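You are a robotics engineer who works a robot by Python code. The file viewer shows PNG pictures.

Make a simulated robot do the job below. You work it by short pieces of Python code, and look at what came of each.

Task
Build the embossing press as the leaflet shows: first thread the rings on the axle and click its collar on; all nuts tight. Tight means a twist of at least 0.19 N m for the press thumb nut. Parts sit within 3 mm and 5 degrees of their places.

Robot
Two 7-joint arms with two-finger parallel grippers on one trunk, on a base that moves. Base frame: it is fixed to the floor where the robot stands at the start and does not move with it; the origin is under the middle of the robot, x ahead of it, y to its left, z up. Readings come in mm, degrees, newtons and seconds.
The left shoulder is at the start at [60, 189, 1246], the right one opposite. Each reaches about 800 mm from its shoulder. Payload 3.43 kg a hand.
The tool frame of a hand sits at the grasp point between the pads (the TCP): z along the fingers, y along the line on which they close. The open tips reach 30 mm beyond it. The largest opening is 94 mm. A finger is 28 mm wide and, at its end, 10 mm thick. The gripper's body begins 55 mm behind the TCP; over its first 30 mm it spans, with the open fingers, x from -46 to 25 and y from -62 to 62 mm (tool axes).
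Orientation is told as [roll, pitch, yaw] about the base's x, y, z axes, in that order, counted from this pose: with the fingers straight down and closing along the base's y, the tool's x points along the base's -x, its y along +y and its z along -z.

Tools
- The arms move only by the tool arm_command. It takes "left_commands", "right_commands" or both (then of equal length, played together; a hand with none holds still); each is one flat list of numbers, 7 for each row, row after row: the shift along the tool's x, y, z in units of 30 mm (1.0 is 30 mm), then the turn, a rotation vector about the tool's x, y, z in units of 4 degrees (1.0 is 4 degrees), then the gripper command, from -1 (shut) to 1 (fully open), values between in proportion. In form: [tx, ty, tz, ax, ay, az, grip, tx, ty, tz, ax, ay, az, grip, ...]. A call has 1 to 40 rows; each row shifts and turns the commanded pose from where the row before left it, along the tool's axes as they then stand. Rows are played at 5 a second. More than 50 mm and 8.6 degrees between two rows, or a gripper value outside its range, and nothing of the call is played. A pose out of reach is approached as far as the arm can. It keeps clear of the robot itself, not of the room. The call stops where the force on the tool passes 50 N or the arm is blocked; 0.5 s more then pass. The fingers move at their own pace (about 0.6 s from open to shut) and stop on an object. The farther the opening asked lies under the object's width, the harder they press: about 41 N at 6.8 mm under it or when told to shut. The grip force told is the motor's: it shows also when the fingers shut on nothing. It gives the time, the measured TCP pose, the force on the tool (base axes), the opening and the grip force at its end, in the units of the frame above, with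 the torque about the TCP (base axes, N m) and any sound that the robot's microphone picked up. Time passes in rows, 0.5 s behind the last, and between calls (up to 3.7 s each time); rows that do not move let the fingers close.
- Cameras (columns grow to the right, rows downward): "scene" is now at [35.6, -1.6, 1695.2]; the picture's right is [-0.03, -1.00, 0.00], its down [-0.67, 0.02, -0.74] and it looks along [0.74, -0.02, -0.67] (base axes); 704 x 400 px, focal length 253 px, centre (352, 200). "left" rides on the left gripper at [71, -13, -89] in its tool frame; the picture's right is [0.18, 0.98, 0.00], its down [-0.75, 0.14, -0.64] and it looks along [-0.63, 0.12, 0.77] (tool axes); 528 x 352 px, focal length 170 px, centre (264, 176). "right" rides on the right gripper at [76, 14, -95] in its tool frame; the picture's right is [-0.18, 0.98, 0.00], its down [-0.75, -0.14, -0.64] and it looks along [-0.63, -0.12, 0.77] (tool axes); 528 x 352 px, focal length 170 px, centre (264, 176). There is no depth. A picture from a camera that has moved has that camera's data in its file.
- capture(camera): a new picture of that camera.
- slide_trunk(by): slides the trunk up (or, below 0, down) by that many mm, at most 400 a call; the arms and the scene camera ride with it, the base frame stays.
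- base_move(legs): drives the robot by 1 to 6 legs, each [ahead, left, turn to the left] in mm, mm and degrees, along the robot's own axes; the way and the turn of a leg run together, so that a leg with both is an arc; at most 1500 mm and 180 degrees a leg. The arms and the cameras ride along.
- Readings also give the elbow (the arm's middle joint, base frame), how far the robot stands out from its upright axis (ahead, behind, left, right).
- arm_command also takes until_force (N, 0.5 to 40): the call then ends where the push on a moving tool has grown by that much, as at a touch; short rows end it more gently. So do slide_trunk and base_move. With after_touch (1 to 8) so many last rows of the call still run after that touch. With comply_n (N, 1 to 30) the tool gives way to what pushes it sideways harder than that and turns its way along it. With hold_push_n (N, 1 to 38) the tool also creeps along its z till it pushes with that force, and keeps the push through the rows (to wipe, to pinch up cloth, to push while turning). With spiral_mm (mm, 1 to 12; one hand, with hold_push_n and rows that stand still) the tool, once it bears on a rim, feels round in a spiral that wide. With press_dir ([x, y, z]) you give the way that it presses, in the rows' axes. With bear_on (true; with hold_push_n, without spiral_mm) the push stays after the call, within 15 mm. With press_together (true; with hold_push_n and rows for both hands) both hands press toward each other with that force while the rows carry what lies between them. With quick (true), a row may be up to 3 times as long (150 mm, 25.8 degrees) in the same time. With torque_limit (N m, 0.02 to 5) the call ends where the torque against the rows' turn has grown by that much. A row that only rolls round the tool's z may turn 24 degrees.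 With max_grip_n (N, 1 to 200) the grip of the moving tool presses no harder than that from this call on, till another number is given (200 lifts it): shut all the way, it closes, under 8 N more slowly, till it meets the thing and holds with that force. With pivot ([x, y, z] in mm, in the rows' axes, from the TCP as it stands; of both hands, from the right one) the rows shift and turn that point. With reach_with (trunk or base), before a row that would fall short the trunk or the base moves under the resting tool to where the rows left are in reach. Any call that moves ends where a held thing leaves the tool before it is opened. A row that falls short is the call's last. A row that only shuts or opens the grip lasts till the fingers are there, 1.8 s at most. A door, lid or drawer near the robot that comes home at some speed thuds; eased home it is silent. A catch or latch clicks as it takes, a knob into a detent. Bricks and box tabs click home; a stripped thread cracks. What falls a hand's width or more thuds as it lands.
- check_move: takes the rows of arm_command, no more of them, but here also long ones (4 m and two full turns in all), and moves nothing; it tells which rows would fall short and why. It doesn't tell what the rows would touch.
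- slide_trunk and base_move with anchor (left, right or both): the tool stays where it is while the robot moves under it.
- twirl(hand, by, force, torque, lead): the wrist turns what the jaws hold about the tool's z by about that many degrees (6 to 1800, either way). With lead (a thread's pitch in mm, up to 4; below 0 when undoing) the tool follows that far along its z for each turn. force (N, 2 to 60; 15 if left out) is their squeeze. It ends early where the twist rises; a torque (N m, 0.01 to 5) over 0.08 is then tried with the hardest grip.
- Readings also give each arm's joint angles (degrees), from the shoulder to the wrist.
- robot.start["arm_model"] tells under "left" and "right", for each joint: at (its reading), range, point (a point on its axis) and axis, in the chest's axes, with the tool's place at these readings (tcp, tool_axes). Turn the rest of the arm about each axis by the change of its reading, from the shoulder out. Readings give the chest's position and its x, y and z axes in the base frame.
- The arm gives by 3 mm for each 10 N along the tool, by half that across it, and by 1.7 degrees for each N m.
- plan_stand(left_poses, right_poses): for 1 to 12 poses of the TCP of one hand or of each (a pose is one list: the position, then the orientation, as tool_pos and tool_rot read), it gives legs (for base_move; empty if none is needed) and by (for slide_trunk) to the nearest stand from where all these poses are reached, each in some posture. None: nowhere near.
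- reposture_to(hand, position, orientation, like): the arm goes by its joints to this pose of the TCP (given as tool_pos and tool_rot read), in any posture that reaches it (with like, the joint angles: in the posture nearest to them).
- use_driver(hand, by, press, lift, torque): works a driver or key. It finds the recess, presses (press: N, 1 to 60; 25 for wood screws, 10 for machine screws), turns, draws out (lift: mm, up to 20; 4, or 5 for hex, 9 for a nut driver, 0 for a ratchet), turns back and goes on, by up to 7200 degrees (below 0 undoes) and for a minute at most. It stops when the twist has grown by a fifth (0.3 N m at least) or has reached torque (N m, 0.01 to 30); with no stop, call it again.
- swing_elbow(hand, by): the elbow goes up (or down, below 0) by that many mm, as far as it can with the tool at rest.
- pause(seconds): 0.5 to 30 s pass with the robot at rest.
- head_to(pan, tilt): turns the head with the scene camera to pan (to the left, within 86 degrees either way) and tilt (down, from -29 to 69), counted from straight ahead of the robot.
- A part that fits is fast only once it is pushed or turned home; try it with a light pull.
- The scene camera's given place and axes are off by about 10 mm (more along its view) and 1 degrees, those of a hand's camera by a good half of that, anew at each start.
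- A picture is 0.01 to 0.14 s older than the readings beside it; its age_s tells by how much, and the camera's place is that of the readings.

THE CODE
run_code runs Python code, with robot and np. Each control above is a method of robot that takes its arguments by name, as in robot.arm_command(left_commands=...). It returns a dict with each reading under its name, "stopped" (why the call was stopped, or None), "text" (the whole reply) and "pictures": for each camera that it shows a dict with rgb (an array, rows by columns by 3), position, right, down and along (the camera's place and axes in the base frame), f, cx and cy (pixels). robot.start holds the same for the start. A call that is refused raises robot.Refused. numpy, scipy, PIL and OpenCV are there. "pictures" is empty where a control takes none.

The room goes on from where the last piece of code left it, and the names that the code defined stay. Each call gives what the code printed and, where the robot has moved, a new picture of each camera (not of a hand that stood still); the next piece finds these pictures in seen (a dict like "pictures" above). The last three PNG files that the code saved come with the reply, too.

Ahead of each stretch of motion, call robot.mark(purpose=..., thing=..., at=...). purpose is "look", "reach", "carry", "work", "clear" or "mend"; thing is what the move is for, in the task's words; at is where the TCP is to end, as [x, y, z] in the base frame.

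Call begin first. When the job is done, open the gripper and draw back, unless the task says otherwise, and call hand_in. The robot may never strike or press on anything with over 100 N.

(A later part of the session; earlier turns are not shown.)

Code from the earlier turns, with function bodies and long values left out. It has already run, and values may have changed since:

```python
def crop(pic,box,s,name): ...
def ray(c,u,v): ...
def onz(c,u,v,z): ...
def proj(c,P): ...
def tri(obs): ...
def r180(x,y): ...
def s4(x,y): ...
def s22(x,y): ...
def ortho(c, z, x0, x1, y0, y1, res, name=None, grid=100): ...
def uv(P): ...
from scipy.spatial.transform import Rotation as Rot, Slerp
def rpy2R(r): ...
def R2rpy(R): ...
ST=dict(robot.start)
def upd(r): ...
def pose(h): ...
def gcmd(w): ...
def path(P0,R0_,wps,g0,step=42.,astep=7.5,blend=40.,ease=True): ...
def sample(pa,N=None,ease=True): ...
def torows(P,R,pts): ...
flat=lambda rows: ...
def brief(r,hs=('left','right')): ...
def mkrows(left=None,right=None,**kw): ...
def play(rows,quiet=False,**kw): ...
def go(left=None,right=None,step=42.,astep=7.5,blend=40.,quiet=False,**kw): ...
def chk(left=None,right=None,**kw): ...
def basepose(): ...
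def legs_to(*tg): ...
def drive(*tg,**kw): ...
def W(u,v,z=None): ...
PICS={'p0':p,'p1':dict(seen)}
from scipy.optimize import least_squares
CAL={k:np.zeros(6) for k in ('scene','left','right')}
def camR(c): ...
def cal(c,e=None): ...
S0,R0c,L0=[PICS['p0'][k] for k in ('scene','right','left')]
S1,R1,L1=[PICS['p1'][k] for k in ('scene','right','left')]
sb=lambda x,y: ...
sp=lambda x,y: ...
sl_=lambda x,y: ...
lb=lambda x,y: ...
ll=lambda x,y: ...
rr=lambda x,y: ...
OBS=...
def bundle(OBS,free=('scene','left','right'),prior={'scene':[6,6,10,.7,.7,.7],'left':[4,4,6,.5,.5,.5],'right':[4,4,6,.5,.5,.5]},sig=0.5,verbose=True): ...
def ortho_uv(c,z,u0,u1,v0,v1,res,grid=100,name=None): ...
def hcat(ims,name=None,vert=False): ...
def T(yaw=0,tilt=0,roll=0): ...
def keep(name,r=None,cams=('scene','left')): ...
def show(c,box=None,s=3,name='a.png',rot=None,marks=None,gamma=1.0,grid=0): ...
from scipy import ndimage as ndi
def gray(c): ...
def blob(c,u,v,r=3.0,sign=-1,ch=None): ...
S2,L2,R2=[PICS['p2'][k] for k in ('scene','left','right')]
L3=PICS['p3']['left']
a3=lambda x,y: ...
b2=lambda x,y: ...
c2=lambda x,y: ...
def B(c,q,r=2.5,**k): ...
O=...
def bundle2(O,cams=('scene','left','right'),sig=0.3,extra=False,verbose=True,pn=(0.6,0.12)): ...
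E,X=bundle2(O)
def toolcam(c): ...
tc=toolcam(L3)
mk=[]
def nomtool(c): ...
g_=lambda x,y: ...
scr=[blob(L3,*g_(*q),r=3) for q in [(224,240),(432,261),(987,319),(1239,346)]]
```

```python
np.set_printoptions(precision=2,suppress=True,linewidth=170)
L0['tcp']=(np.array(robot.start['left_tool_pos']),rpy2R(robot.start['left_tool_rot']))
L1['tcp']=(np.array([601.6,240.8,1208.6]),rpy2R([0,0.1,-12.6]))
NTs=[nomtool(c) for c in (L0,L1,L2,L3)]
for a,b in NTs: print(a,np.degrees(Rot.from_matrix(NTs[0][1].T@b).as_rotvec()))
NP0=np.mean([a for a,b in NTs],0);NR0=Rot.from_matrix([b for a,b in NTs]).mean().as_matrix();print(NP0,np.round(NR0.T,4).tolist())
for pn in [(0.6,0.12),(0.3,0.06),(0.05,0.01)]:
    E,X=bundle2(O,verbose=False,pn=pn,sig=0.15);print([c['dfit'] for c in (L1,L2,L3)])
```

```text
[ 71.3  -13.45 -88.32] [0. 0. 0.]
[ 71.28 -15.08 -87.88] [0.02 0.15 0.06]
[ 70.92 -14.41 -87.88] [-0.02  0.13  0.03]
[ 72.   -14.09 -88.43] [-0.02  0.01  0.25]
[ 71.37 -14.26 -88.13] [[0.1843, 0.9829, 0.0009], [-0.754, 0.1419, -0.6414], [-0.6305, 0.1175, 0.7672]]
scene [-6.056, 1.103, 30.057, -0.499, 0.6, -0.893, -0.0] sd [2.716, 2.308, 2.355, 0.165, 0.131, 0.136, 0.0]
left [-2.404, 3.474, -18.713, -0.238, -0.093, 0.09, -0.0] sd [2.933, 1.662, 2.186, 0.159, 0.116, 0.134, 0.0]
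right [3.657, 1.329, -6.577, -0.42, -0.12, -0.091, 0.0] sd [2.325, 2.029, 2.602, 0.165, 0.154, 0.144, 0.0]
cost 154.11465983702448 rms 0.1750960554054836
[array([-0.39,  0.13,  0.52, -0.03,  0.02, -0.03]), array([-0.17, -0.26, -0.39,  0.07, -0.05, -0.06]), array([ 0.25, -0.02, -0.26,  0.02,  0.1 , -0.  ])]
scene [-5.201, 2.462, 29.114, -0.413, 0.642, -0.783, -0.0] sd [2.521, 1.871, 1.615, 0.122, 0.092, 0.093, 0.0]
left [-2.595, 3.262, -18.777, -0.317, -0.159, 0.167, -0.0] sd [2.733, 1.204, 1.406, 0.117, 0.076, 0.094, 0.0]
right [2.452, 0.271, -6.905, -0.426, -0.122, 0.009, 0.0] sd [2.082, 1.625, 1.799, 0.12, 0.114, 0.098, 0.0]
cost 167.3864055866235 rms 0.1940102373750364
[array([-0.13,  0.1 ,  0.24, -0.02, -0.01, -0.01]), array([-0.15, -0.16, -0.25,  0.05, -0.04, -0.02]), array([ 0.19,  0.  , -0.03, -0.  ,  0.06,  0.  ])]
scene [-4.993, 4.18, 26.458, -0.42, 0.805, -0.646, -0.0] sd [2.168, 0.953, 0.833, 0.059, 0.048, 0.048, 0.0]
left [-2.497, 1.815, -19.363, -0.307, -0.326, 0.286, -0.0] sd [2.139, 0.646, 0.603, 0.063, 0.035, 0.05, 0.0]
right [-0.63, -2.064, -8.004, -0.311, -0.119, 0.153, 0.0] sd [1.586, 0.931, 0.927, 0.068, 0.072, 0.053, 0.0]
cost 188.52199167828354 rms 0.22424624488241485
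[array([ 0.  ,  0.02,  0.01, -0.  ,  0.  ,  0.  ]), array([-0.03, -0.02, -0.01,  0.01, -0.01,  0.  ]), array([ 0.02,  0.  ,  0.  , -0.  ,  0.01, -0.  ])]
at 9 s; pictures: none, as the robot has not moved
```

```python
def toolof(c):
    R=camR(c)@NR0.T;return np.array(c['position'],float)-R@NP0,R
def tcam(e=None):
    return cal(dict(position=NP0,right=NR0[:,0],down=NR0[:,1],along=NR0[:,2],f=170.4,cx=264.,cy=176.,cam='left'),e)
TIPS=[(317.7,150.0),(308.3,172.0),(211.0,132.0),(211.6,158.0)]
SCR=[(359.27,236.4),(321.45,232.45),(220.5,221.7),(174.7,216.95)]
def toolres(e,t):
    tc=tcam(e);xn,a,b,sx,sz,yy=t
    P=np.array([[xn,47.15+yy,30],[-xn,47.15+yy,30],[xn,-47.15-yy,30],[-xn,-47.15-yy,30]])
    r1=((proj(tc,P)-TIPS)/np.array([[.3,.5],[.3,1.2],[.3,.5],[.3,1.5]])).ravel()
    P=np.array([[sx,a,sz],[sx,b,sz],[sx,-b,sz],[sx,-a,sz]]);r2=((proj(tc,P)-SCR)/0.4).ravel()
    return np.concatenate([r1,r2,[(xn-12)/2,(sx-22)/3,yy/0.5]])
def bundle3(O,cams=('scene','left','right'),sig=0.2,verbose=True,pn=(0.15,0.03),same=[],fe=1e-5):
    names=[n for n in O if len(O[n])>1]
    pics=[];idx={}
    for n in names:
        for o in O[n]:
            if id(o[0]) not in idx: idx[id(o[0])]=len(pics);pics.append(o[0])
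    prior={'scene':[7,7,25,.8,.8,.8,fe],'left':[4,4,15,.5,.5,.5,fe],'right':[4,4,15,.5,.5,.5,fe]}
    X0=np.array([tri([(cal(o[0]),o[1],o[2]) for o in O[n]])[0] for n in names])
    ci=np.array([idx[id(o[0])] for n in names for o in O[n]]);pi=np.array([i for i,n in enumerate(names) for o in O[n]])
    q=np.array([o[1:3] for n in names for o in O[n]],float);sg=np.array([(o[3] if len(o)>3 else sig) for n in names for o in O[n]])
    Rs=np.array([camR(c) for c in pics]);Ps=np.array([c['position'] for c in pics],float);fs=np.array([c['f'] for c in pics]);cs=np.array([[c['cx'],c['cy']] for c in pics]);kk=np.array([cams.index(c['cam']) for c in pics])
    nc=7*len(cams);npic=6*len(pics);pr=np.concatenate([prior[k] for k in cams]);pp=np.tile([pn[0]]*3+[pn[1]]*3,len(pics));il=7*cams.index('left')
    gs=[[names.index(n) for n in g if n in names] for g in same]
    def rp(x):
        E=x[:nc].reshape(-1,7)[kk];D=x[nc:nc+npic].reshape(-1,6)
        RR=Rs@Rot.from_rotvec(np.radians(E[:,3:6]+D[:,3:])).as_matrix();PP=Ps+np.einsum('nij,nj->ni',Rs,E[:,:3]+D[:,:3]);ff=fs*(1+E[:,6]);X=x[nc+npic:-6].reshape(-1,3)
        d=np.einsum('nji,nj->ni',RR[ci],X[pi]-PP[ci]);return cs[ci]+ff[ci,None]*d[:,:2]/d[:,2:]-q
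    def f(x):
        e=(rp(x)/sg[:,None]).ravel();e=np.sign(e)*np.sqrt(8*(np.sqrt(1+e*e/4)-1));Z=x[nc+npic:-6].reshape(-1,3)[:,2]
        return np.concatenate([e,x[:nc]/pr,x[nc:nc+npic]/pp,toolres(x[il:il+7],x[-6:])]+[(Z[g]-Z[g].mean())/0.3 for g in gs])
    x0=np.concatenate([np.concatenate([np.pad(CAL[k],(0,7-len(CAL[k]))) for k in cams]),np.zeros(npic),X0.ravel(),[12,36,20,22,-60,0]])
    s=least_squares(f,x0,x_scale='jac');sd=np.sqrt(np.diag(np.linalg.inv(s.jac.T@s.jac)))
    E={k:s.x[7*i:7*i+7] for i,k in enumerate(cams)};X=dict(zip(names,s.x[nc+npic:-6].reshape(-1,3)));e=rp(s.x)
    for i,k in enumerate(cams): print(k,np.round(E[k],3).tolist(),'sd',np.round(sd[7*i:7*i+7],2).tolist())
    print('cost',s.cost,'rms',e.std(),'tool',s.x[-6:],toolres(E['left'],s.x[-6:]))
    if verbose:
        for i,n in enumerate(names):
            if verbose is True or n in verbose: print(n,uv(X[n]),'sd',sd[nc+npic+3*i:nc+npic+3*i+3],np.round(e[pi==i],1).tolist())
    for c,dd in zip(pics,s.x[nc:nc+npic].reshape(-1,6)): c['dfit']=dd
    return E,X
for n in ('boardFL','boardFR','axleTop','corner','leafBL','leafTL','leafTR','leafBR','baseFR','baseBR','rodFRfoot','wheel2','wheel1','chairC','tabFR','tabFL','w1F','collar'): O[n]=[(*o[:3],0.5) for o in O[n]]
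SAME=[['cap1L','cap1R','cap2L','cap2R'],['red1L','red1R'],['plFL','plFR','plBL','plBR'],['g2F','g2B','g1L','g1R'],['nut1','nut2']]
E,X=bundle3(O,same=SAME);CAL.update(E);print(tcam()['position'])
hcat([ortho_uv(cal(L3),970,630,850,280,740,0.33,20),ortho_uv(cal(L2),970,630,850,280,740,0.33,20)],'a.png',vert=True)
ortho_uv(cal(S2),975,820,1040,250,740,0.33,20,'b.png')
```

```text
scene [-6.832, 3.306, 25.481, -0.617, 0.719, -0.696, -0.0] sd [1.59, 1.63, 1.39, 0.12, 0.1, 0.08, 0.0]
left [1.933, 0.572, -20.331, -0.156, -0.306, 0.216, 0.0] sd [0.24, 0.52, 0.89, 0.11, 0.07, 0.07, 0.0]
right [0.729, -3.337, -8.792, -0.191, -0.049, 0.042, 0.0] sd [2.09, 1.48, 1.68, 0.14, 0.14, 0.11, 0.0]
cost 44.918627860827016 rms 0.2170953637603224 tool [ 12.68  39.57  21.7   23.05 -63.05   0.43] [ 0.21 -0.59 -0.29 -0.67  0.31  0.48 -0.01 -0.72 -0.08  0.19  0.01  0.02  0.    0.06 -0.02 -0.24  0.34  0.35  0.87]
cap1L [666.52 395.   967.42] sd [0.91 0.35 0.82] [[0.0, 0.0], [-0.0, -0.0], [0.1, -0.0], [0.1, -0.0], [0.0, 0.2]]
cap1R [679.43 346.6  967.27] sd [0.91 0.42 0.8 ] [[-0.0, 0.0], [-0.1, -0.0], [0.1, 0.0], [-0.1, -0.1], [-0.0, 0.1]]
cap2L [670.6  540.52 967.43] sd [0.96 0.41 0.85] [[0.0, -0.1], [0.1, 0.1], [0.1, -0.1]]
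cap2R [686.41 492.93 967.37] sd [0.97 0.34 0.85] [[0.1, -0.0], [-0.0, -0.0], [-0.1, 0.2], [0.0, -0.0]]
pink [693.98 440.14 972.78] sd [0.98 0.32 0.98] [[0.1, 0.1], [-0.0, -0.0], [-0.1, 0.0], [0.1, 0.0], [-0.0, 0.1]]
red1L [687.33 660.92 966.88] sd [1.06 0.75 1.04] [[-0.0, -0.1], [-0.0, 0.0], [-0.0, -0.0], [-0.1, -0.1]]
red1R [685.1  610.68 966.83] sd [1.04 0.62 1.05] [[-0.0, -0.0], [0.0, 0.0], [-0.1, 0.1], [-0.1, 0.1]]
plFL [744.21 591.4  955.26] sd [1.06 0.53 0.84] [[-0.0, -0.0], [0.0, 0.0]]
plFR [772.01 444.03 955.19] sd [1.   0.39 0.81] [[-0.0, 0.1], [0.0, 0.1], [-0.1, -0.1], [-0.0, 0.0], [-0.0, 0.2]]
plBL [793.57 600.66 955.25] sd [1.12 0.54 0.84] [[-0.1, 0.0], [0.2, -0.1], [-0.1, 0.2], [0.1, -0.1]]
plBR [821.28 453.11 955.26] sd [1.09 0.43 0.81] [[-0.0, 0.1], [0.2, -0.0], [0.0, -0.0], [0.1, 0.2], [0.1, -0.1]]
g2F [743.97 355.01 979.53] sd [0.9  0.42 0.74] [[-0.0, 0.1], [-0.1, -0.0], [-0.0, 0.0], [-0.1, 0.0]]
g2B [802.66 317.89 979.66] sd [0.99 0.54 0.75] [[-0.1, -0.0], [0.2, -0.1], [-0.0, -0.2]]
g1L [937.49 501.4  979.71] sd [1.34 0.56 0.76] [[0.0, -0.1], [-0.1, -0.1], [0.1, 0.1]]
g1R [935.33 431.55 979.7 ] sd [1.28 0.57 0.76] [[0.1, 0.0], [-0.2, 0.2], [0.4, -0.1]]
purple [874.92 529.69 973.6 ] sd [1.3  0.51 1.01] [[0.1, -0.0], [-0.1, -0.0], [-0.0, -0.0], [0.0, -0.1]]
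yellow [969.07 610.62 973.49] sd [1.73 0.81 1.22] [[-0.1, -0.1], [-0.1, 0.0], [-0.0, -0.1]]
green [759.12 650.33 970.52] sd [6.8  4.68 5.36] [[0.0, -0.0], [0.0, -0.1]]
w1F [729.54 693.89 990.56] sd [2.45 2.23 2.3 ] [[0.2, -0.5], [-0.5, 0.4], [0.2, 0.7]]
w2F [884.84 688.91 981.52] sd [1.71 1.03 1.24] [[0.0, 0.0], [0.1, -0.1], [-0.0, 0.1]]
nut1 [692.82 702.46 961.9 ] sd [1.05 0.85 1.05] [[0.1, -0.0], [-0.0, 0.1], [-0.1, -0.1], [0.0, -0.1]]
nut2 [834.2  670.66 961.91] sd [1.44 0.81 1.06] [[0.0, -0.0], [0.1, 0.1], [-0.1, -0.2]]
collar [763.72 407.29 963.65] sd [1.81 0.74 2.01] [[0.0, -0.2], [-0.0, 0.1], [-0.2, -0.0], [-0.2, 0.3]]
boardFL [660.07 726.14 946.09] sd [1.5  1.83 1.97] [[-0.0, 0.1], [-0.1, -0.2], [0.1, -0.0], [0.0, -0.3], [-0.4, -0.2]]
boardFR [635.71 286.41 943.25] sd [1.17 0.77 1.81] [[0.0, -0.2], [0.1, 0.4], [0.1, -0.3], [0.1, 0.3]]
axleTop [ 898.67  633.19 1128.41] sd [3.4  2.28 2.4 ] [[-0.3, -0.2], [-0.4, 0.3], [0.2, 0.2], [-0.2, 0.2]]
corner [1024.86  888.94  938.22] sd [4.56 3.39 3.04] [[0.2, -0.4], [-0.1, -0.2], [0.1, -0.2], [0.2, 0.2], [0.4, 0.1]]
leafBL [570.58 241.26 946.14] sd [1.33 0.87 2.46] [[-0.2, 0.6], [-0.1, 0.1], [-0.2, 0.4]]
leafTL [ 725.98  243.28 1199.02] sd [5.67 1.83 5.35] [[-0.2, -0.1], [0.2, 0.1]]
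leafTR [ 723.28 -176.32 1201.97] sd [1.61 1.17 1.27] [[0.3, 0.1], [-0.4, 0.4], [-0.1, 0.2]]
leafBR [ 573.22 -177.16  945.97] sd [1.46 1.32 2.2 ] [[0.0, -0.2], [-0.0, -0.2]]
baseFR [ 702.29 -400.18  947.43] sd [1.95 1.79 2.79] [[0.3, 0.2], [0.6, 0.2], [0.3, 0.1], [0.1, 0.1]]
baseBR [ 856.54 -400.79  951.63] sd [3.08 2.16 3.42] [[-0.1, 0.3], [-0.1, 0.3]]
rodFRfoot [ 754.89 -375.68  954.68] sd [2.41 1.83 3.14] [[0.0, -0.1], [0.0, -0.1]]
wheel2 [646.03 213.5   14.29] sd [3.89 2.46 7.7 ] [[0.3, -0.6], [0.2, 0.1], [-0.4, -0.3], [-0.3, 0.8], [-1.0, 1.6]]
wheel1 [401.9  409.39  20.87] sd [ 4.33  3.25 14.08] [[0.2, -0.2], [-0.0, -0.4], [0.1, 0.2]]
chairC [348.62 445.11 439.4 ] sd [1.99 1.83 4.51] [[0.2, 0.0], [0.2, 0.0], [0.9, 0.2], [-0.6, -0.0]]
nutTL [599.61 -60.71 993.09] sd [1.01 0.81 1.09] [[-0.1, -0.1], [-0.0, -0.0], [-0.0, -0.1]]
nutBL [588.84 -60.82 974.02] sd [1.03 0.81 1.12] [[0.1, -0.2], [0.0, -0.1], [0.0, -0.0]]
tabFR [ 536.65 -625.44  939.  ] sd [1.96 2.88 4.02] [[-0.1, -0.1], [0.1, 0.1]]
tabFL [527.17 870.52 946.87] sd [2.62 4.71 3.8 ] [[0.2, 0.4], [0.1, 0.2]]
[  84.12  -14.66 -104.09]
at 9 s; pictures: a.png, b.png
```

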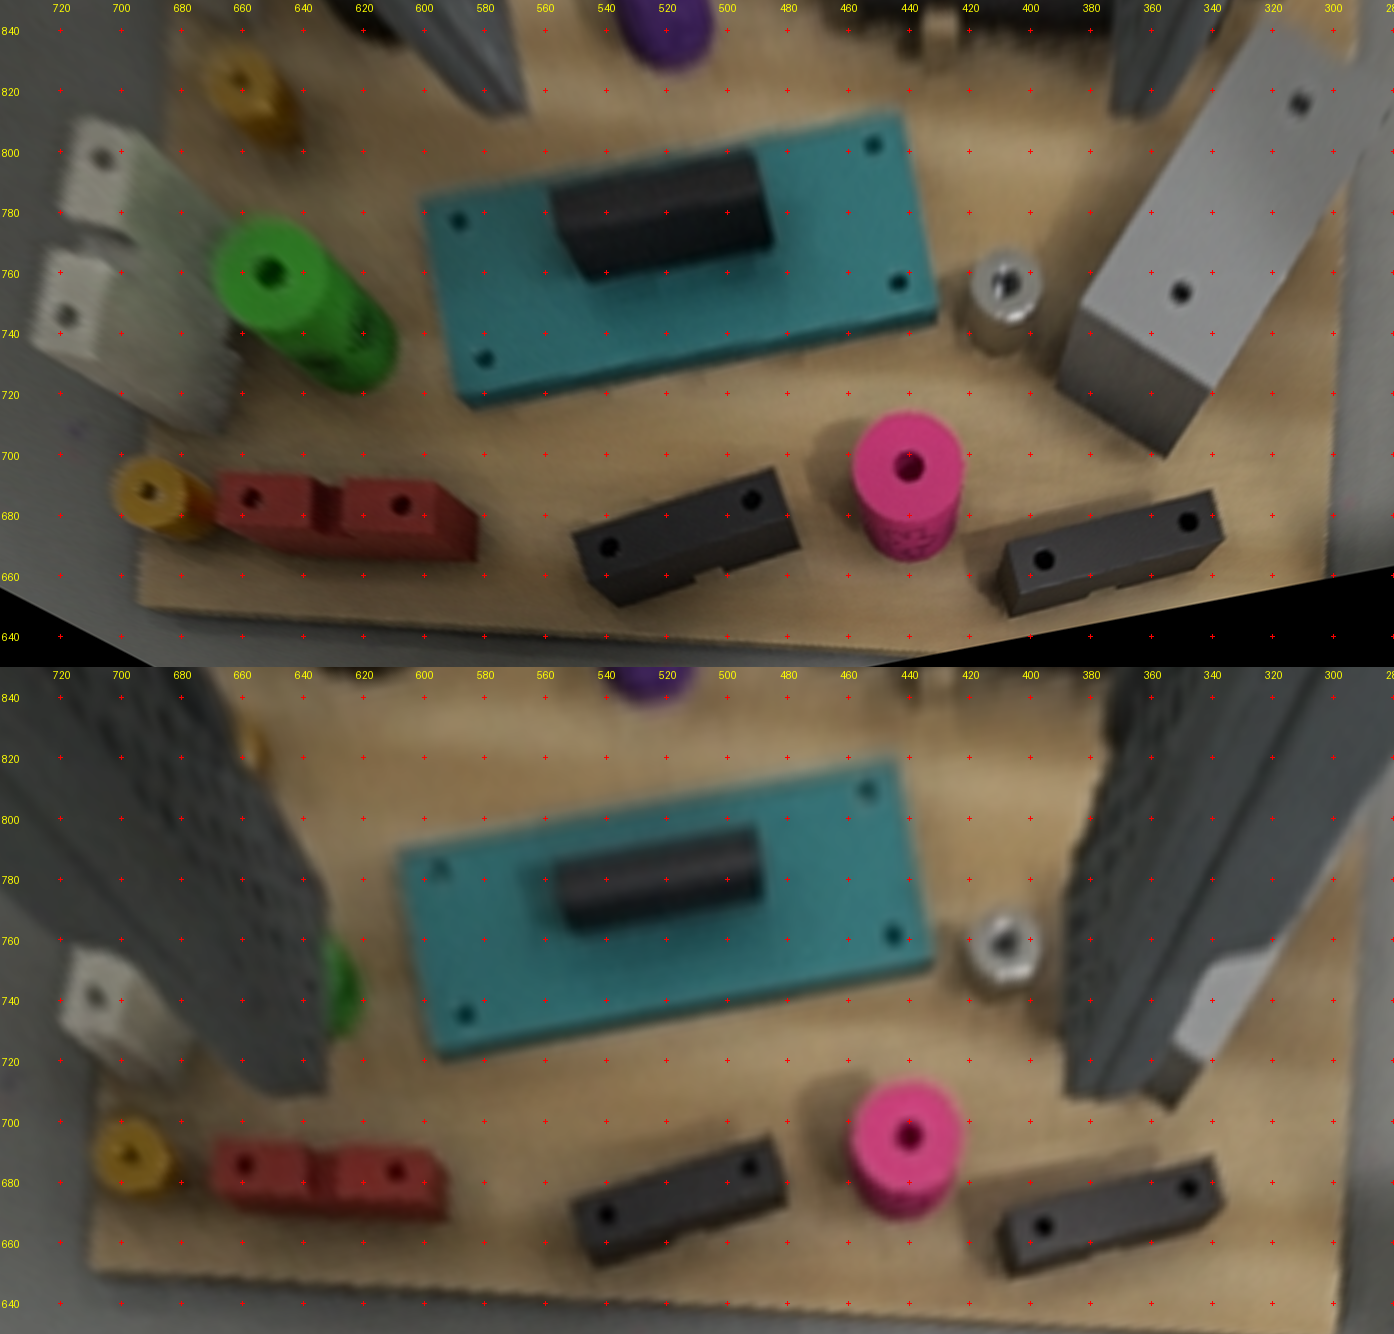

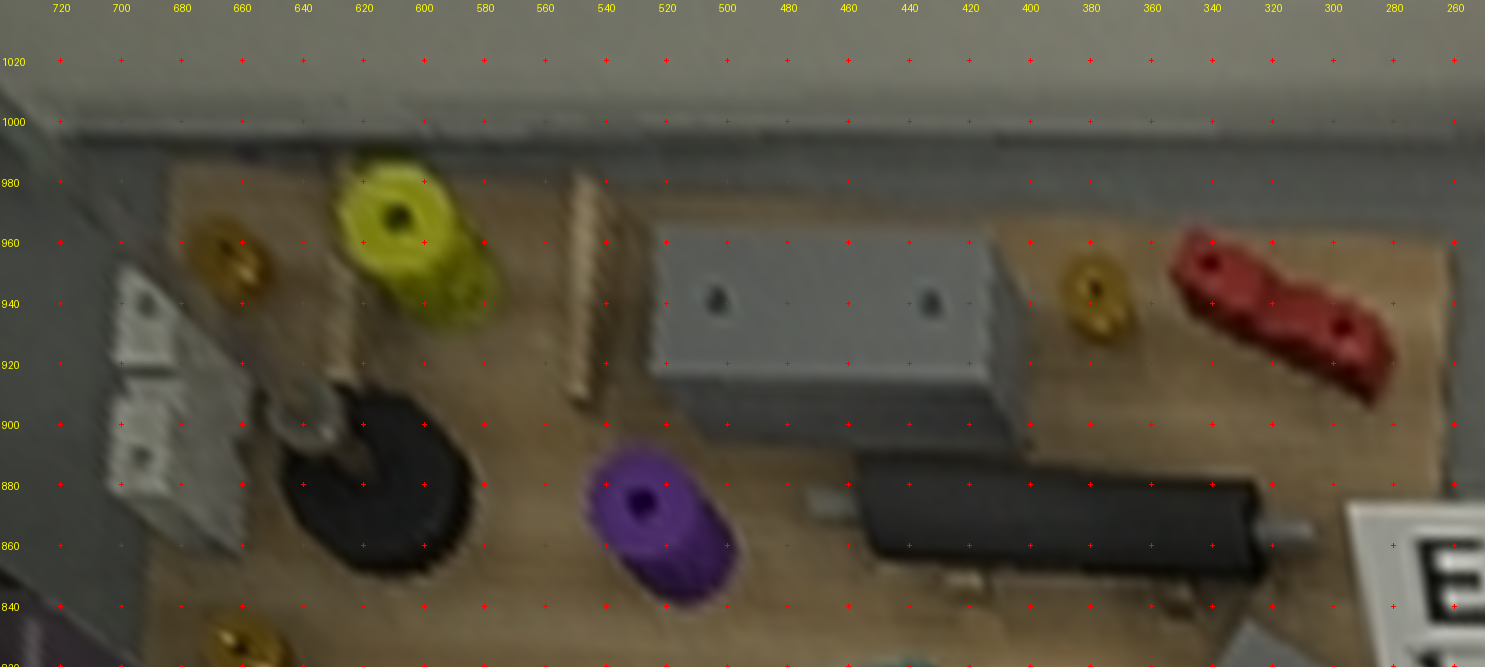

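```python
CAMP={}
_upd=upd
def upd(r):
    _upd(r)
    if 'left' in r.get('pictures',{}): CAMP['left']=toolof(r['pictures']['left'])
    elif 'left_tool_pos' in r:
        CAMP['left']=toolof(robot.capture(camera='left')['pictures']['left'])
    return r
def pose(h):
    if h in CAMP: return CAMP[h][0].copy(),CAMP[h][1].copy()
    return np.array(ST[h+'_tool_pos'],float),rpy2R(ST[h+'_tool_rot'])
CAMP['left']=toolof(L3)
def tcp(G,R,off=(0,0,15)): return np.array(G,float)-R@np.array(off,float)
def gp(off=(0,0,15)):
    P,R=pose('left');return P+R@np.array(off,float)
def err(P,R):
    p_,r_=pose('left');print('  miss uvz',uv(p_-P),'deg',np.degrees(Rot.from_matrix(r_@R.T).as_rotvec()),'| reading-cam',np.array(ST['left_tool_pos'])-p_)
def dirv(yaw): a=np.radians(yaw-12.5);return np.array([np.cos(a),np.sin(a),0])
print(tri([(cal(L2),*c2(571,148)),(cal(S2),*b2(650,368)),(cal(S1),*sb(438,380))]),uv(tri([(cal(L2),*c2(571,148)),(cal(S2),*b2(650,368)),(cal(S1),*sb(438,380))])[0]))
Ra=T(33,40);Ga=W(898,633,1103)
P=tcp(Ga-75*dirv(33)+[0,0,5],Ra)
chk(left=[(P,Ra,gcmd(40)),(tcp(Ga,Ra),Ra),(tcp(Ga+[0,0,60],Ra),Ra),(tcp(W(640,785,1160),T(62,40)),T(62,40)),(tcp(W(640,785,1100),T(62,40)),T(62,40))])
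robot.mark(purpose='reach',thing='axle',at=list(tcp(Ga,Ra)))
r=go(left=[(P,Ra,gcmd(40))]);err(P,Ra)
L4=keep('p4',r)['left']
show(L4,(164,20,384,230),6,'a.png',marks=[(proj(cal(L4),np.array([W(898.7,633.2,1128.4),W(898.7,633.2,947)])),)],grid=20)
```

```text
(array([1012.24,  422.06,  955.74]), [array([0.1, 0.3]), array([-0.1, -0.1]), array([0.2, 0.4])]) [896.9  631.15 955.74]
17 every row is in reach
t 10.6 stopped: None
  left [934.1, 394.9, 1118.5] [-0.2, -40.1, 20.4] F [-0.1, 0.7, 0.6] T [-0.02, 0.03, -0.02] w 40.1 gf 0.0 q [34.2, 4.1, 52.1, 83.8, 95.5, 1.0, -96.4]
  | left joints allow a turn about the tool's z of: [160.0, -330.0]
  miss uvz [ 0.03  1.64 -0.29] deg [ 0.02 -0.12 -0.21] | reading-cam [-0.72 -0.68 -0.7 ]
at 11 s; pictures: scene, left, a.png
```

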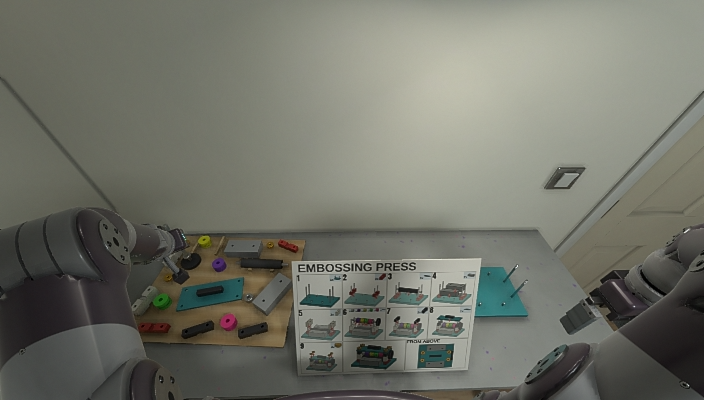

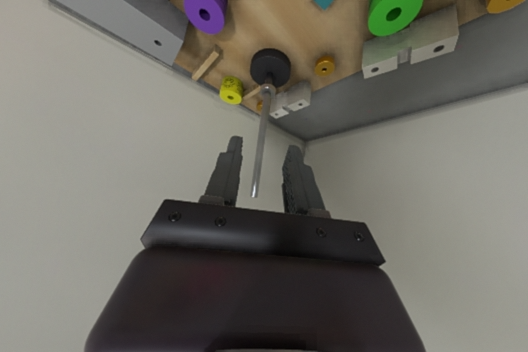

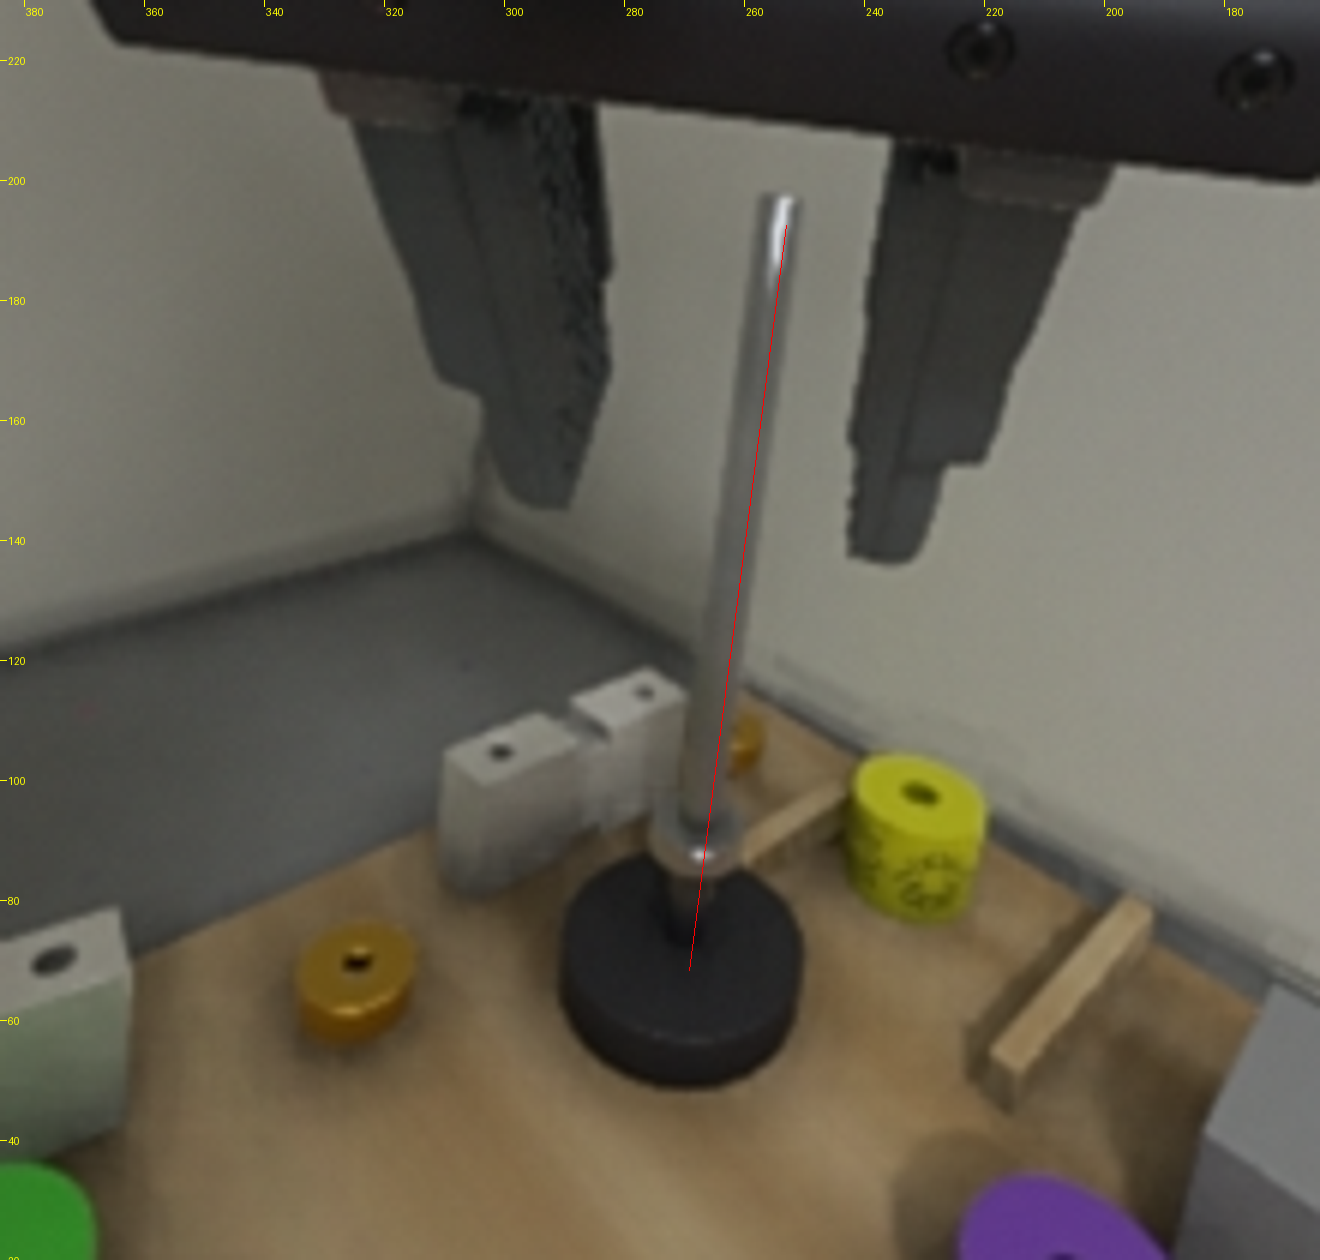

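```python
a4=lambda x,y:(384-x/6,230-y/6)
O['yellow'].append(B(L4,a4(920,793),4.5));O['w2F'].append(B(L4,a4(501,752),3));O['nut2'].append(B(L4,a4(357,963),3.5))
O['w2B']=[B(L4,a4(644,692),2.5),B(S2,b2(526,257),2),B(S1,sb(325,280),2)]
O['w1B']=[B(L4,a4(54,960),5.5),B(L3,a3(359,251),3)]
O['w1F']=[B(L3,a3(222,314),4),B(L2,c2(231,380),2.2),B(L4,(439,48),7)]
O['green']=[B(L3,a3(403,319),4.5),B(L4,(394,13.5),9)]
O['purple'].append(B(L4,(204.5,15),8,ch=[.3,.3,.4]));O['g1L'].append(B(L4,(158,42),5))
S4=PICS['p4']['scene']
O['green'].append(B(S4,proj(cal(S4),X['green']),3))
O['axleTop']=[(S0,*s4(417,83),.7),(S1,*sb(212,91),.7),(S2,*b2(446,79),.7),(L4,*a4(781,192),.3)]
O['hub']=[(cal(L2) and L2,*c2(568,141),.6),(S2,*b2(645,366),.6),(L4,*a4(684,938),.5)]
SAME=[['cap1L','cap1R','cap2L','cap2R'],['red1L','red1R'],['plFL','plFR','plBL','plBR'],['g2F','g2B','g1L','g1R'],['nut1','nut2'],['w1F','w1B','w2F','w2B']]
E,X=bundle3(O,same=SAME,verbose=['yellow','w2F','w2B','w1F','w1B','nut2','green','purple','g1L','axleTop','hub','pink','collar']);CAL.update(E);print(tcam()['position'])
def edges_across(c,p0,p1,half=8,n=1):
    """colour profile across the line p0-p1 (pixels), averaged along it"""
    p0=np.array(p0,float);p1=np.array(p1,float);t=(p1-p0)/np.linalg.norm(p1-p0);nr=np.array([t[1],-t[0]])
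    s=np.arange(-half,half+.01,0.1);al=np.linspace(0,1,max(2,int(np.linalg.norm(p1-p0))+1))
    Q=p0+al[:,None,None]*(p1-p0)+s[None,:,None]*nr
    pr=np.stack([ndi.map_coordinates(c['rgb'][...,k].astype(float),[Q[...,1]-.5,Q[...,0]-.5],order=3,mode='nearest') for k in range(3)],-1).mean(0)
    return s,pr,nr
def shaft(c,P,z0,z1,rad=4.,verbose=True):
    """side offset (mm) and width (mm) of an upright rod seen near P between heights z0,z1"""
    cc=cal(c);A=np.array([P[0],P[1],z0]);Bq=np.array([P[0],P[1],z1]);M=(A+Bq)/2
    lat=np.cross([0,0,1.],M-cc['position']);lat/=np.linalg.norm(lat)
    s=np.arange(-rad-4,rad+4,0.05);Q=A+np.linspace(0,1,25)[:,None,None]*(Bq-A)+s[None,:,None]*lat;q=proj(cc,Q)
    pr=np.stack([ndi.map_coordinates(c['rgb'][...,k].astype(float),[q[...,1]-.5,q[...,0]-.5],order=3,mode='nearest') for k in range(3)],-1).mean(0)
    g=np.linalg.norm(np.gradient(pr,axis=0),axis=1)
    best=max(((g[i]+g[j],i,j) for i in range(len(s)) for j in range(i+int((2*rad-1.5)/.05),min(len(s),i+int((2*rad+1.5)/.05)))))
    off=(s[best[1]]+s[best[2]])/2;wd=s[best[2]]-s[best[1]]
    if verbose: print('z',z0,z1,'off',round(off,2),'width',round(wd,2),'grad',np.round([g[best[1]],g[best[2]]],2))
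    return off,wd,lat
for z0 in (1040,1060,1080,1100): shaft(L4,X['axleTop'],z0,z0+15)
```

```text
scene [-6.331, 2.053, 24.945, -0.746, 0.62, -0.811, -0.0] sd [1.43, 1.49, 1.28, 0.1, 0.09, 0.07, 0.0]
left [1.789, 1.097, -22.488, 0.055, -0.241, 0.133, 0.0] sd [0.22, 0.47, 0.53, 0.08, 0.06, 0.06, 0.0]
right [2.289, -1.657, -10.366, -0.035, -0.059, -0.106, 0.0] sd [2.18, 1.37, 1.62, 0.13, 0.14, 0.11, 0.0]
cost 141.88332789910066 rms 0.3760899627618871 tool [ 13.06  40.19  22.05  23.21 -64.17   1.07] [ 0.33 -0.07 -0.74 -0.16  0.65  0.61  0.07 -0.4  -0.16  0.59  0.01  0.27  0.04 -0.13 -0.   -0.63  0.53  0.4   2.13]
pink [691.6  439.94 973.94] sd [0.71 0.29 0.91] [[0.1, 0.1], [-0.0, -0.1], [-0.1, 0.0], [0.0, 0.0], [-0.0, 0.1]]
g1L [934.86 501.96 980.36] sd [0.93 0.4  0.68] [[0.1, 0.1], [-0.1, -0.2], [0.0, -0.0], [-0.0, -0.1]]
purple [872.35 529.94 974.11] sd [0.92 0.34 0.86] [[0.2, 0.0], [-0.1, -0.0], [-0.0, -0.0], [0.1, -0.1], [0.0, -0.0]]
yellow [966.36 611.3  973.59] sd [1.5  0.58 1.05] [[0.0, 0.0], [-0.2, 0.0], [0.0, -0.1], [-0.1, -0.1]]
green [752.86 646.34 974.74] sd [0.64 0.5  0.81] [[0.1, 0.1], [-0.1, -0.1], [-0.0, 0.0]]
w1F [730.94 700.65 982.6 ] sd [0.57 0.55 0.75] [[-0.6, -2.9], [0.1, -0.0], [0.2, 0.3]]
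w2F [881.   688.44 982.47] sd [1.01 0.65 0.78] [[0.2, 0.1], [0.1, 0.0], [-0.0, 0.2], [-0.1, -0.0]]
nut2 [831.09 670.68 962.5 ] sd [0.92 0.65 0.93] [[0.2, 0.0], [0.1, 0.1], [-0.0, -0.2], [-0.1, -0.0]]
collar [761.4  407.23 964.56] sd [1.68 0.72 1.99] [[0.0, -0.2], [-0.0, 0.0], [-0.2, -0.0], [-0.2, 0.3]]
axleTop [ 891.13  629.46 1135.59] sd [2.36 1.15 0.6 ] [[-0.1, -0.4], [-0.5, 0.2], [-0.8, 0.4], [-0.1, -0.1]]
w2B [931.48 685.46 982.43] sd [1.22 0.73 0.79] [[-0.2, 0.1], [0.3, -0.1], [-2.6, 3.8]]
w1B [779.6  689.07 982.54] sd [0.68 0.58 0.75] [[-0.1, -0.1], [0.1, 0.0]]
hub [892.86 631.3  958.65] sd [5.6  2.57 5.49] [[-0.1, -0.3], [0.2, 0.0], [0.1, 0.1]]
[  85.05  -14.98 -106.08]
z 1040 1055 off 0.32 width 9.45 grad [1.56 0.56]
z 1060 1075 off 0.37 width 9.45 grad [1.41 1.41]
z 1080 1095 off 0.27 width 9.45 grad [1.44 1.66]
z 1100 1115 off 0.22 width 9.45 grad [1.5  1.78]
at 11 s; pictures: none, as the robot has not moved
```

```python
O['w1F']=O['w1F'][1:];O['w2B']=O['w2B'][:2]
def toolres(e,t):
    tc=tcam(e);xn,a,b,sx,sz,yy=t
    P=np.array([[xn,47.15+yy,30],[-xn,47.15+yy,30],[xn,-47.15-yy,30],[-xn,-47.15-yy,30],[xn,20.05+yy,30],[xn,-20.05-yy,30]])
    r1=((proj(tc,P)-np.array(TIPS+[(289.3,145.3),(242.7,137.3)]))/np.array([[.3,.5],[.3,1.2],[.3,.5],[.3,1.5],[.3,.5],[.3,.5]])).ravel()
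    P=np.array([[sx,a,sz],[sx,b,sz],[sx,-b,sz],[sx,-a,sz]]);r2=((proj(tc,P)-SCR)/0.4).ravel()
    return np.concatenate([r1,r2,[(xn-12)/2,(sx-22)/3,yy/1.0]])
E,X=bundle3(O,same=SAME,verbose=False,fe=0.01)
E,X=bundle3(O,same=SAME,verbose=['yellow','w2F','w2B','w1F','w1B','nut2','green','purple','g1L','axleTop','hub','pink','collar','cap1L','plFR']);CAL.update(E);print(tcam()['position'])
for z0 in (1060,1080,1100): shaft(L4,X['axleTop'],z0,z0+15,4.8)
def circ(C,r,n=48,ax=None):
    a=np.linspace(0,2*np.pi,n+1)
    return np.array(C,float)+r*np.stack([np.cos(a),np.sin(a),0*a],-1)
def samp(c,q):
    return np.stack([ndi.map_coordinates(c['rgb'][...,k].astype(float),[q[...,1]-.5,q[...,0]-.5],order=3,mode='nearest') for k in range(3)],-1)
A_=X['axleTop']
hcat([show(c,bx,s_,None,gamma=0.6,marks=[(proj(cal(c),circ([A_[0],A_[1],z],30)),) for z in (947.5,959)]+[(proj(cal(c),circ([A_[0],A_[1],994],9)),(0,255,0))]) for c,bx,s_ in ((L4,(240,40,300,110),11),(L2,(275,180,312,220),19))],'a.png')
show(L4,(240,180,270,205),30,'b.png',grid=5)
```

```text
scene [-7.458, 2.161, 25.848, -0.759, 0.69, -0.797, -0.002] sd [1.6, 1.62, 2.24, 0.11, 0.11, 0.07, 0.0]
left [1.7, 1.241, -23.001, 0.087, -0.212, 0.175, 0.001] sd [0.21, 0.46, 0.64, 0.08, 0.06, 0.07, 0.0]
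right [1.726, -1.887, -11.867, -0.005, -0.027, -0.08, 0.003] sd [2.31, 1.42, 2.24, 0.13, 0.15, 0.11, 0.0]
cost 49.269327906797294 rms 0.2049099891816795 tool [ 13.09  40.44  22.18  22.98 -64.27   1.17] [ 0.34 -0.18 -0.69 -0.19  0.54  0.61 -0.05 -0.38  0.43 -0.15 -0.19  0.4  -0.14  0.41  0.04  0.16  0.05 -0.04 -0.03 -0.46  0.55  0.33  1.17]
scene [-6.594, 1.754, 24.685, -0.78, 0.642, -0.792, -0.0] sd [1.42, 1.48, 1.28, 0.1, 0.09, 0.07, 0.0]
left [1.714, 1.286, -22.711, 0.086, -0.218, 0.163, 0.0] sd [0.21, 0.45, 0.51, 0.08, 0.06, 0.06, 0.0]
right [2.084, -1.864, -10.608, -0.016, -0.051, -0.091, 0.0] sd [2.17, 1.36, 1.61, 0.13, 0.14, 0.11, 0.0]
cost 49.99022646086345 rms 0.21278277951850816 tool [ 13.04  40.34  22.13  22.99 -64.27   1.16] [ 0.33 -0.19 -0.61 -0.26  0.54  0.56 -0.03 -0.46  0.41 -0.17 -0.17  0.37 -0.15  0.46  0.03  0.19  0.05 -0.06 -0.03 -0.51  0.52  0.33  1.16]
cap1L [664.   394.81 968.9 ] sd [0.61 0.31 0.73] [[0.0, 0.0], [-0.0, -0.0], [0.1, -0.0], [0.1, -0.0], [0.1, 0.1]]
pink [691.35 439.98 974.2 ] sd [0.7  0.28 0.9 ] [[0.1, 0.1], [-0.0, -0.1], [-0.1, 0.0], [0.1, 0.0], [-0.0, 0.1]]
plFR [769.28 444.02 956.26] sd [0.74 0.33 0.74] [[-0.0, 0.1], [0.1, 0.1], [-0.1, -0.1], [-0.0, 0.0], [-0.0, 0.2]]
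g1L [934.62 501.92 980.45] sd [0.91 0.39 0.67] [[0.1, 0.0], [-0.1, -0.2], [0.0, 0.0], [-0.0, -0.1]]
purple [872.05 529.86 974.29] sd [0.9  0.33 0.85] [[0.1, 0.0], [-0.1, -0.0], [-0.0, -0.0], [0.1, -0.1], [0.0, -0.0]]
yellow [966.26 611.33 973.57] sd [1.49 0.57 1.04] [[0.0, -0.0], [-0.2, 0.0], [-0.0, -0.1], [-0.1, -0.1]]
green [752.54 646.16 975.09] sd [0.63 0.49 0.79] [[0.0, 0.0], [-0.0, -0.0], [-0.0, 0.1]]
w1F [730.71 700.21 982.68] sd [0.56 0.61 0.74] [[-0.1, -0.1], [0.0, 0.0]]
w2F [880.71 688.33 982.66] sd [1.   0.64 0.76] [[0.1, 0.1], [0.1, 0.0], [-0.1, 0.2], [-0.1, 0.0]]
nut2 [830.58 670.3  963.02] sd [0.91 0.64 0.91] [[0.1, -0.0], [0.1, 0.1], [-0.1, -0.1], [-0.0, -0.0]]
collar [761.08 407.28 964.79] sd [1.67 0.71 1.99] [[0.0, -0.2], [0.0, 0.1], [-0.2, -0.0], [-0.2, 0.3]]
axleTop [ 891.06  629.46 1135.66] sd [2.36 1.15 0.58] [[-0.2, -0.5], [-0.6, 0.2], [-0.8, 0.4], [-0.1, -0.1]]
w2B [930.52 685.42 982.68] sd [1.2  0.71 0.78] [[0.1, 0.1], [0.2, 0.0]]
w1B [779.3  688.98 982.76] sd [0.66 0.58 0.73] [[-0.0, -0.0], [0.0, -0.1]]
hub [892.63 631.28 958.69] sd [5.61 2.58 5.5 ] [[-0.1, -0.3], [0.3, 0.0], [0.1, 0.2]]
[  85.04  -15.06 -106.38]
z 1060 1075 off 0.38 width 9.55 grad [1.41 1.41]
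z 1080 1095 off 0.28 width 9.45 grad [1.44 1.66]
z 1100 1115 off 0.2 width 9.5 grad [1.5  1.79]
at 11 s; pictures: a.png, b.png
```

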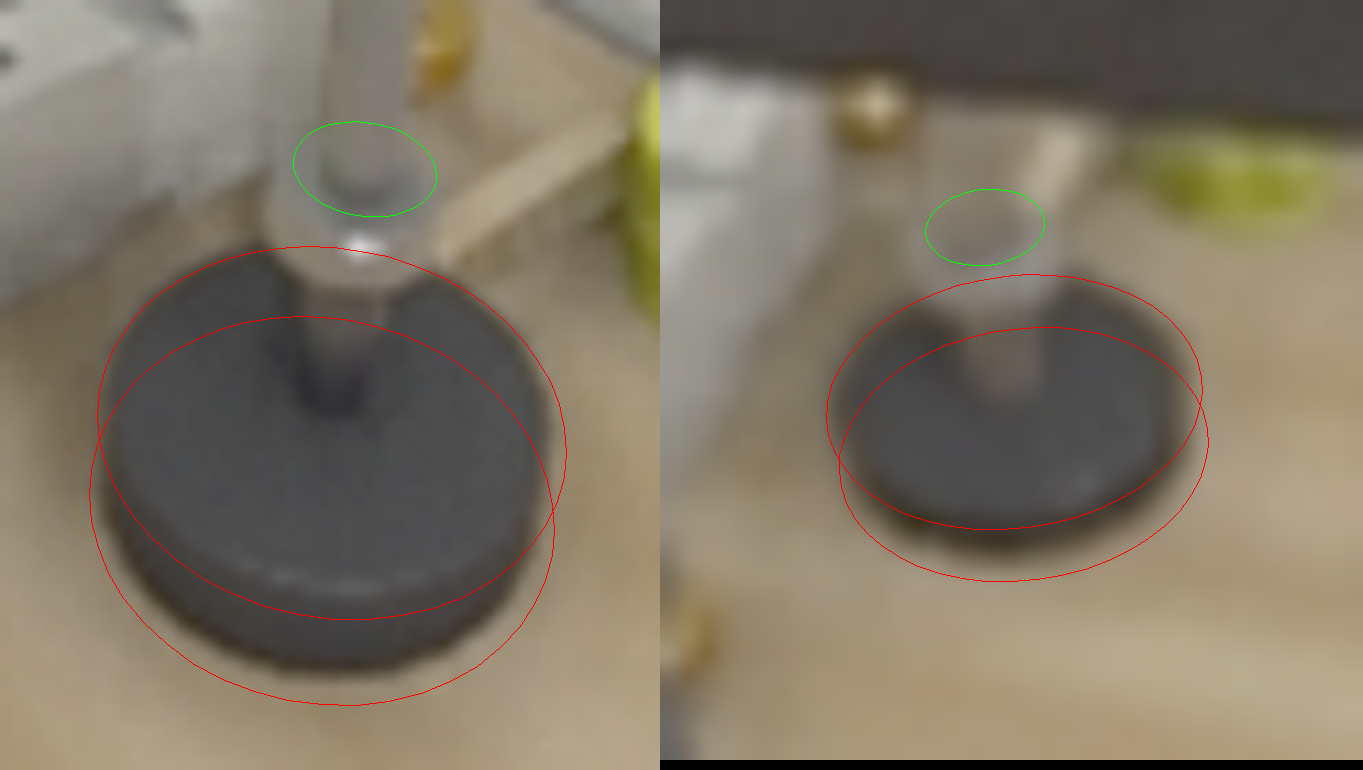

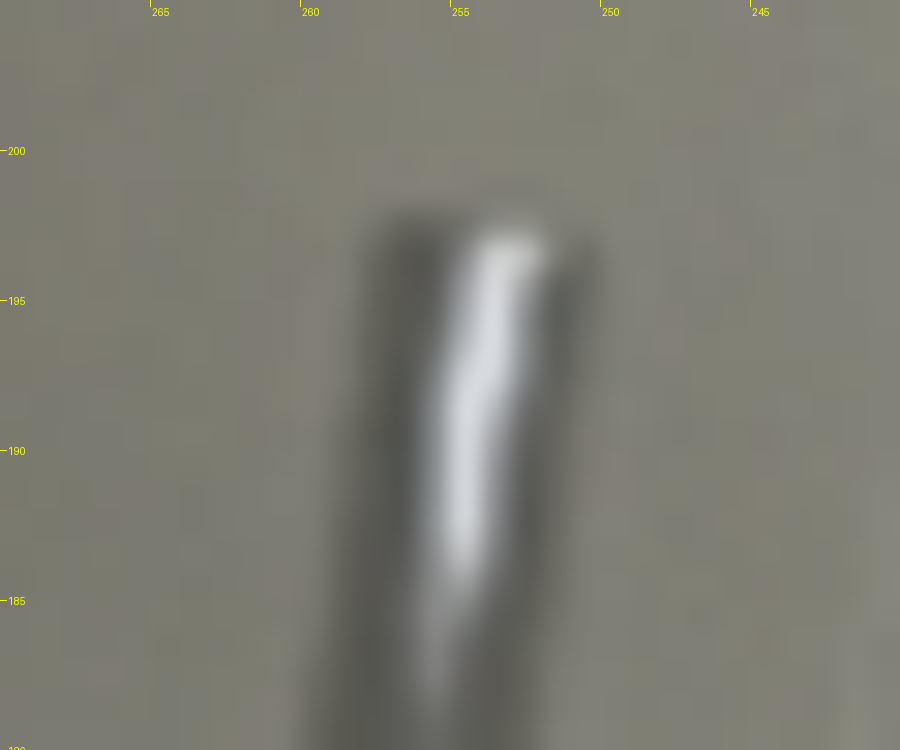

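```python
def lin_img(c):
    if 'lin' not in c:
        a=(c['rgb']/255.)
        c['lin']=[ndi.spline_filter(a[...,k]*255,3) for k in range(3)]
    return c['lin']
def samp(c,q):
    return np.stack([ndi.map_coordinates(g,[q[...,1]-.5,q[...,0]-.5],order=3,mode='nearest',prefilter=False) for g in lin_img(c)],-1)
def arc(C,r,a0,a1,n,ex=(1,0,0),ey=(0,1,0)):
    a=np.linspace(a0,a1,n);ex=np.array(ex,float);ey=np.array(ey,float)
    return np.array(C,float)+r*(np.cos(a)[:,None]*ex+np.sin(a)[:,None]*ey),(-np.sin(a)[:,None]*ex+np.cos(a)[:,None]*ey)
def seg(A,Bq,n,m=0.08):
    A=np.array(A,float);Bq=np.array(Bq,float);t=np.linspace(m,1-m,n)[:,None]
    return A+t*(Bq-A),np.tile((Bq-A)/np.linalg.norm(Bq-A),(n,1))
def cyl(x,y,z0,z1,r,cp,parts='tfbs',n=16):
    a=np.arctan2(cp[1]-y,cp[0]-x);h=np.arccos(min(1,r/np.hypot(cp[0]-x,cp[1]-y)));out=[]
    if 't' in parts: out.append(arc([x,y,z1],r,a+h,a+2*np.pi-h,n))
    if 'f' in parts: out.append(arc([x,y,z1],r,a-h*.9,a+h*.9,n))
    if 'b' in parts: out.append(arc([x,y,z0],r,a-h*.9,a+h*.9,n))
    if 's' in parts or 'l' in parts: q=[x+r*np.cos(a-h),y+r*np.sin(a-h)];out.append(seg(q+[z0],q+[z1],n//2))
    if 's' in parts or 'r' in parts: q=[x+r*np.cos(a+h),y+r*np.sin(a+h)];out.append(seg(q+[z0],q+[z1],n//2))
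    return out
def efit(model,x0,pics,prior=None,search=(2.5,1.5,1.0,1.0),name=None,s=None,gamma=0.7,thr=2.0,mask=None,verbose=True,pad=8):
    """model(x,i,campos)-> list of (points,tangents). pics: calibrated camera dicts."""
    x=np.array(x0,float);x00=x.copy()
    for c in pics: lin_img(c)
    def pts(x,i):
        m=model(x,i,pics[i]['position']);return np.concatenate([a for a,b in m]),np.concatenate([b for a,b in m])
    for sr in search:
        D=[]
        for i,c in enumerate(pics):
            P,Tn=pts(x,i);q=proj(c,P);t=proj(c,P+0.1*Tn)-q;t/=np.linalg.norm(t,axis=1)[:,None];nr=np.stack([t[:,1],-t[:,0]],-1)
            ss=np.arange(-sr-.1,sr+.101,0.1);Q=q[:,None,None]+ss[None,:,None,None]*nr[:,None,None]+np.array([-.7,0,.7])[None,None,:,None]*t[:,None,None]
            g=np.linalg.norm(np.gradient(samp(c,Q).mean(2),0.1,axis=1),axis=2);k=g.argmax(1);gm=g.max(1)
            H,Wd=c['rgb'].shape[:2]
            ok=(k>0)&(k<len(ss)-1)&(gm>thr)&(q[:,0]>2)&(q[:,0]<Wd-2)&(q[:,1]>2)&(q[:,1]<H-2)
            if mask is not None: ok&=mask(i,q)
            D.append((q+ss[k][:,None]*nr,nr,ok*np.clip(gm/15,0.15,1)))
        def f(x):
            e=np.concatenate([((proj(c,pts(x,i)[0])-D[i][0])*D[i][1]).sum(1)*D[i][2] for i,c in enumerate(pics)])/0.25
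            e=np.sign(e)*np.sqrt(2*np.log1p(e*e/2))
            return np.concatenate([e,(x-x00)/(np.array(prior,float) if prior is not None else 100)])
        sol=least_squares(f,x,x_scale='jac');x=sol.x
    sd=np.sqrt(np.diag(np.linalg.inv(sol.jac.T@sol.jac)))
    if verbose: print('fit',x,'sd',sd,'n',[int((d[2]>0).sum()) for d in D],'rms',round(float(np.sqrt(2*sol.cost/max(1,sum((d[2]>0).sum() for d in D)))*.25),2))
    if name:
        ims=[]
        for i,c in enumerate(pics):
            q=proj(c,pts(x,i)[0]);b=(int(q[:,0].min())-pad,int(q[:,1].min())-pad,int(q[:,0].max())+pad,int(q[:,1].max())+pad)
            sc=s or min(1500/len(pics)/(b[2]-b[0]),900/(b[3]-b[1]))
            ims.append(show(c,b,sc,None,gamma=gamma,marks=[(proj(c,a),(255,0,0)) for a,_ in model(x,i,c['position'])]+[(z[None],(0,255,255)) for z,w in zip(D[i][0],D[i][2]) if w>0]))
        hcat(ims,name)
    return x
def Wv(x): return W(x[0],x[1])
m=lambda x,i,cp:cyl(*Wv(x),x[2],x[3],x[4],cp,'tfbs',24)
xp=efit(m,[691.4,440,948,974.2,18],[cal(c) for c in (L3,L2,L1)],name='a.png')
xw=efit(m,[892.5,630.5,949,960,29],[cal(c) for c in (L4,L2)],name='b.png',prior=[10,10,1,5,5])
xu=efit(m,[872,529.9,948,974.2,18],[cal(c) for c in (L3,L2,L4)],name='c.png')
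```

```text
fit [691.31 440.11 949.21 974.    17.89] sd [0.23 0.04 0.42 0.35 0.05] n [90, 87, 92] rms 0.23
fit [890.35 629.73 949.8  961.24  28.47] sd [0.39 0.27 0.46 0.43 0.08] n [91, 83] rms 0.19
fit [873.38 530.41 948.44 973.08  18.3 ] sd [0.28 0.08 0.28 0.28 0.05] n [96, 93, 42] rms 0.22
at 11 s; pictures: a.png, b.png, c.png
```

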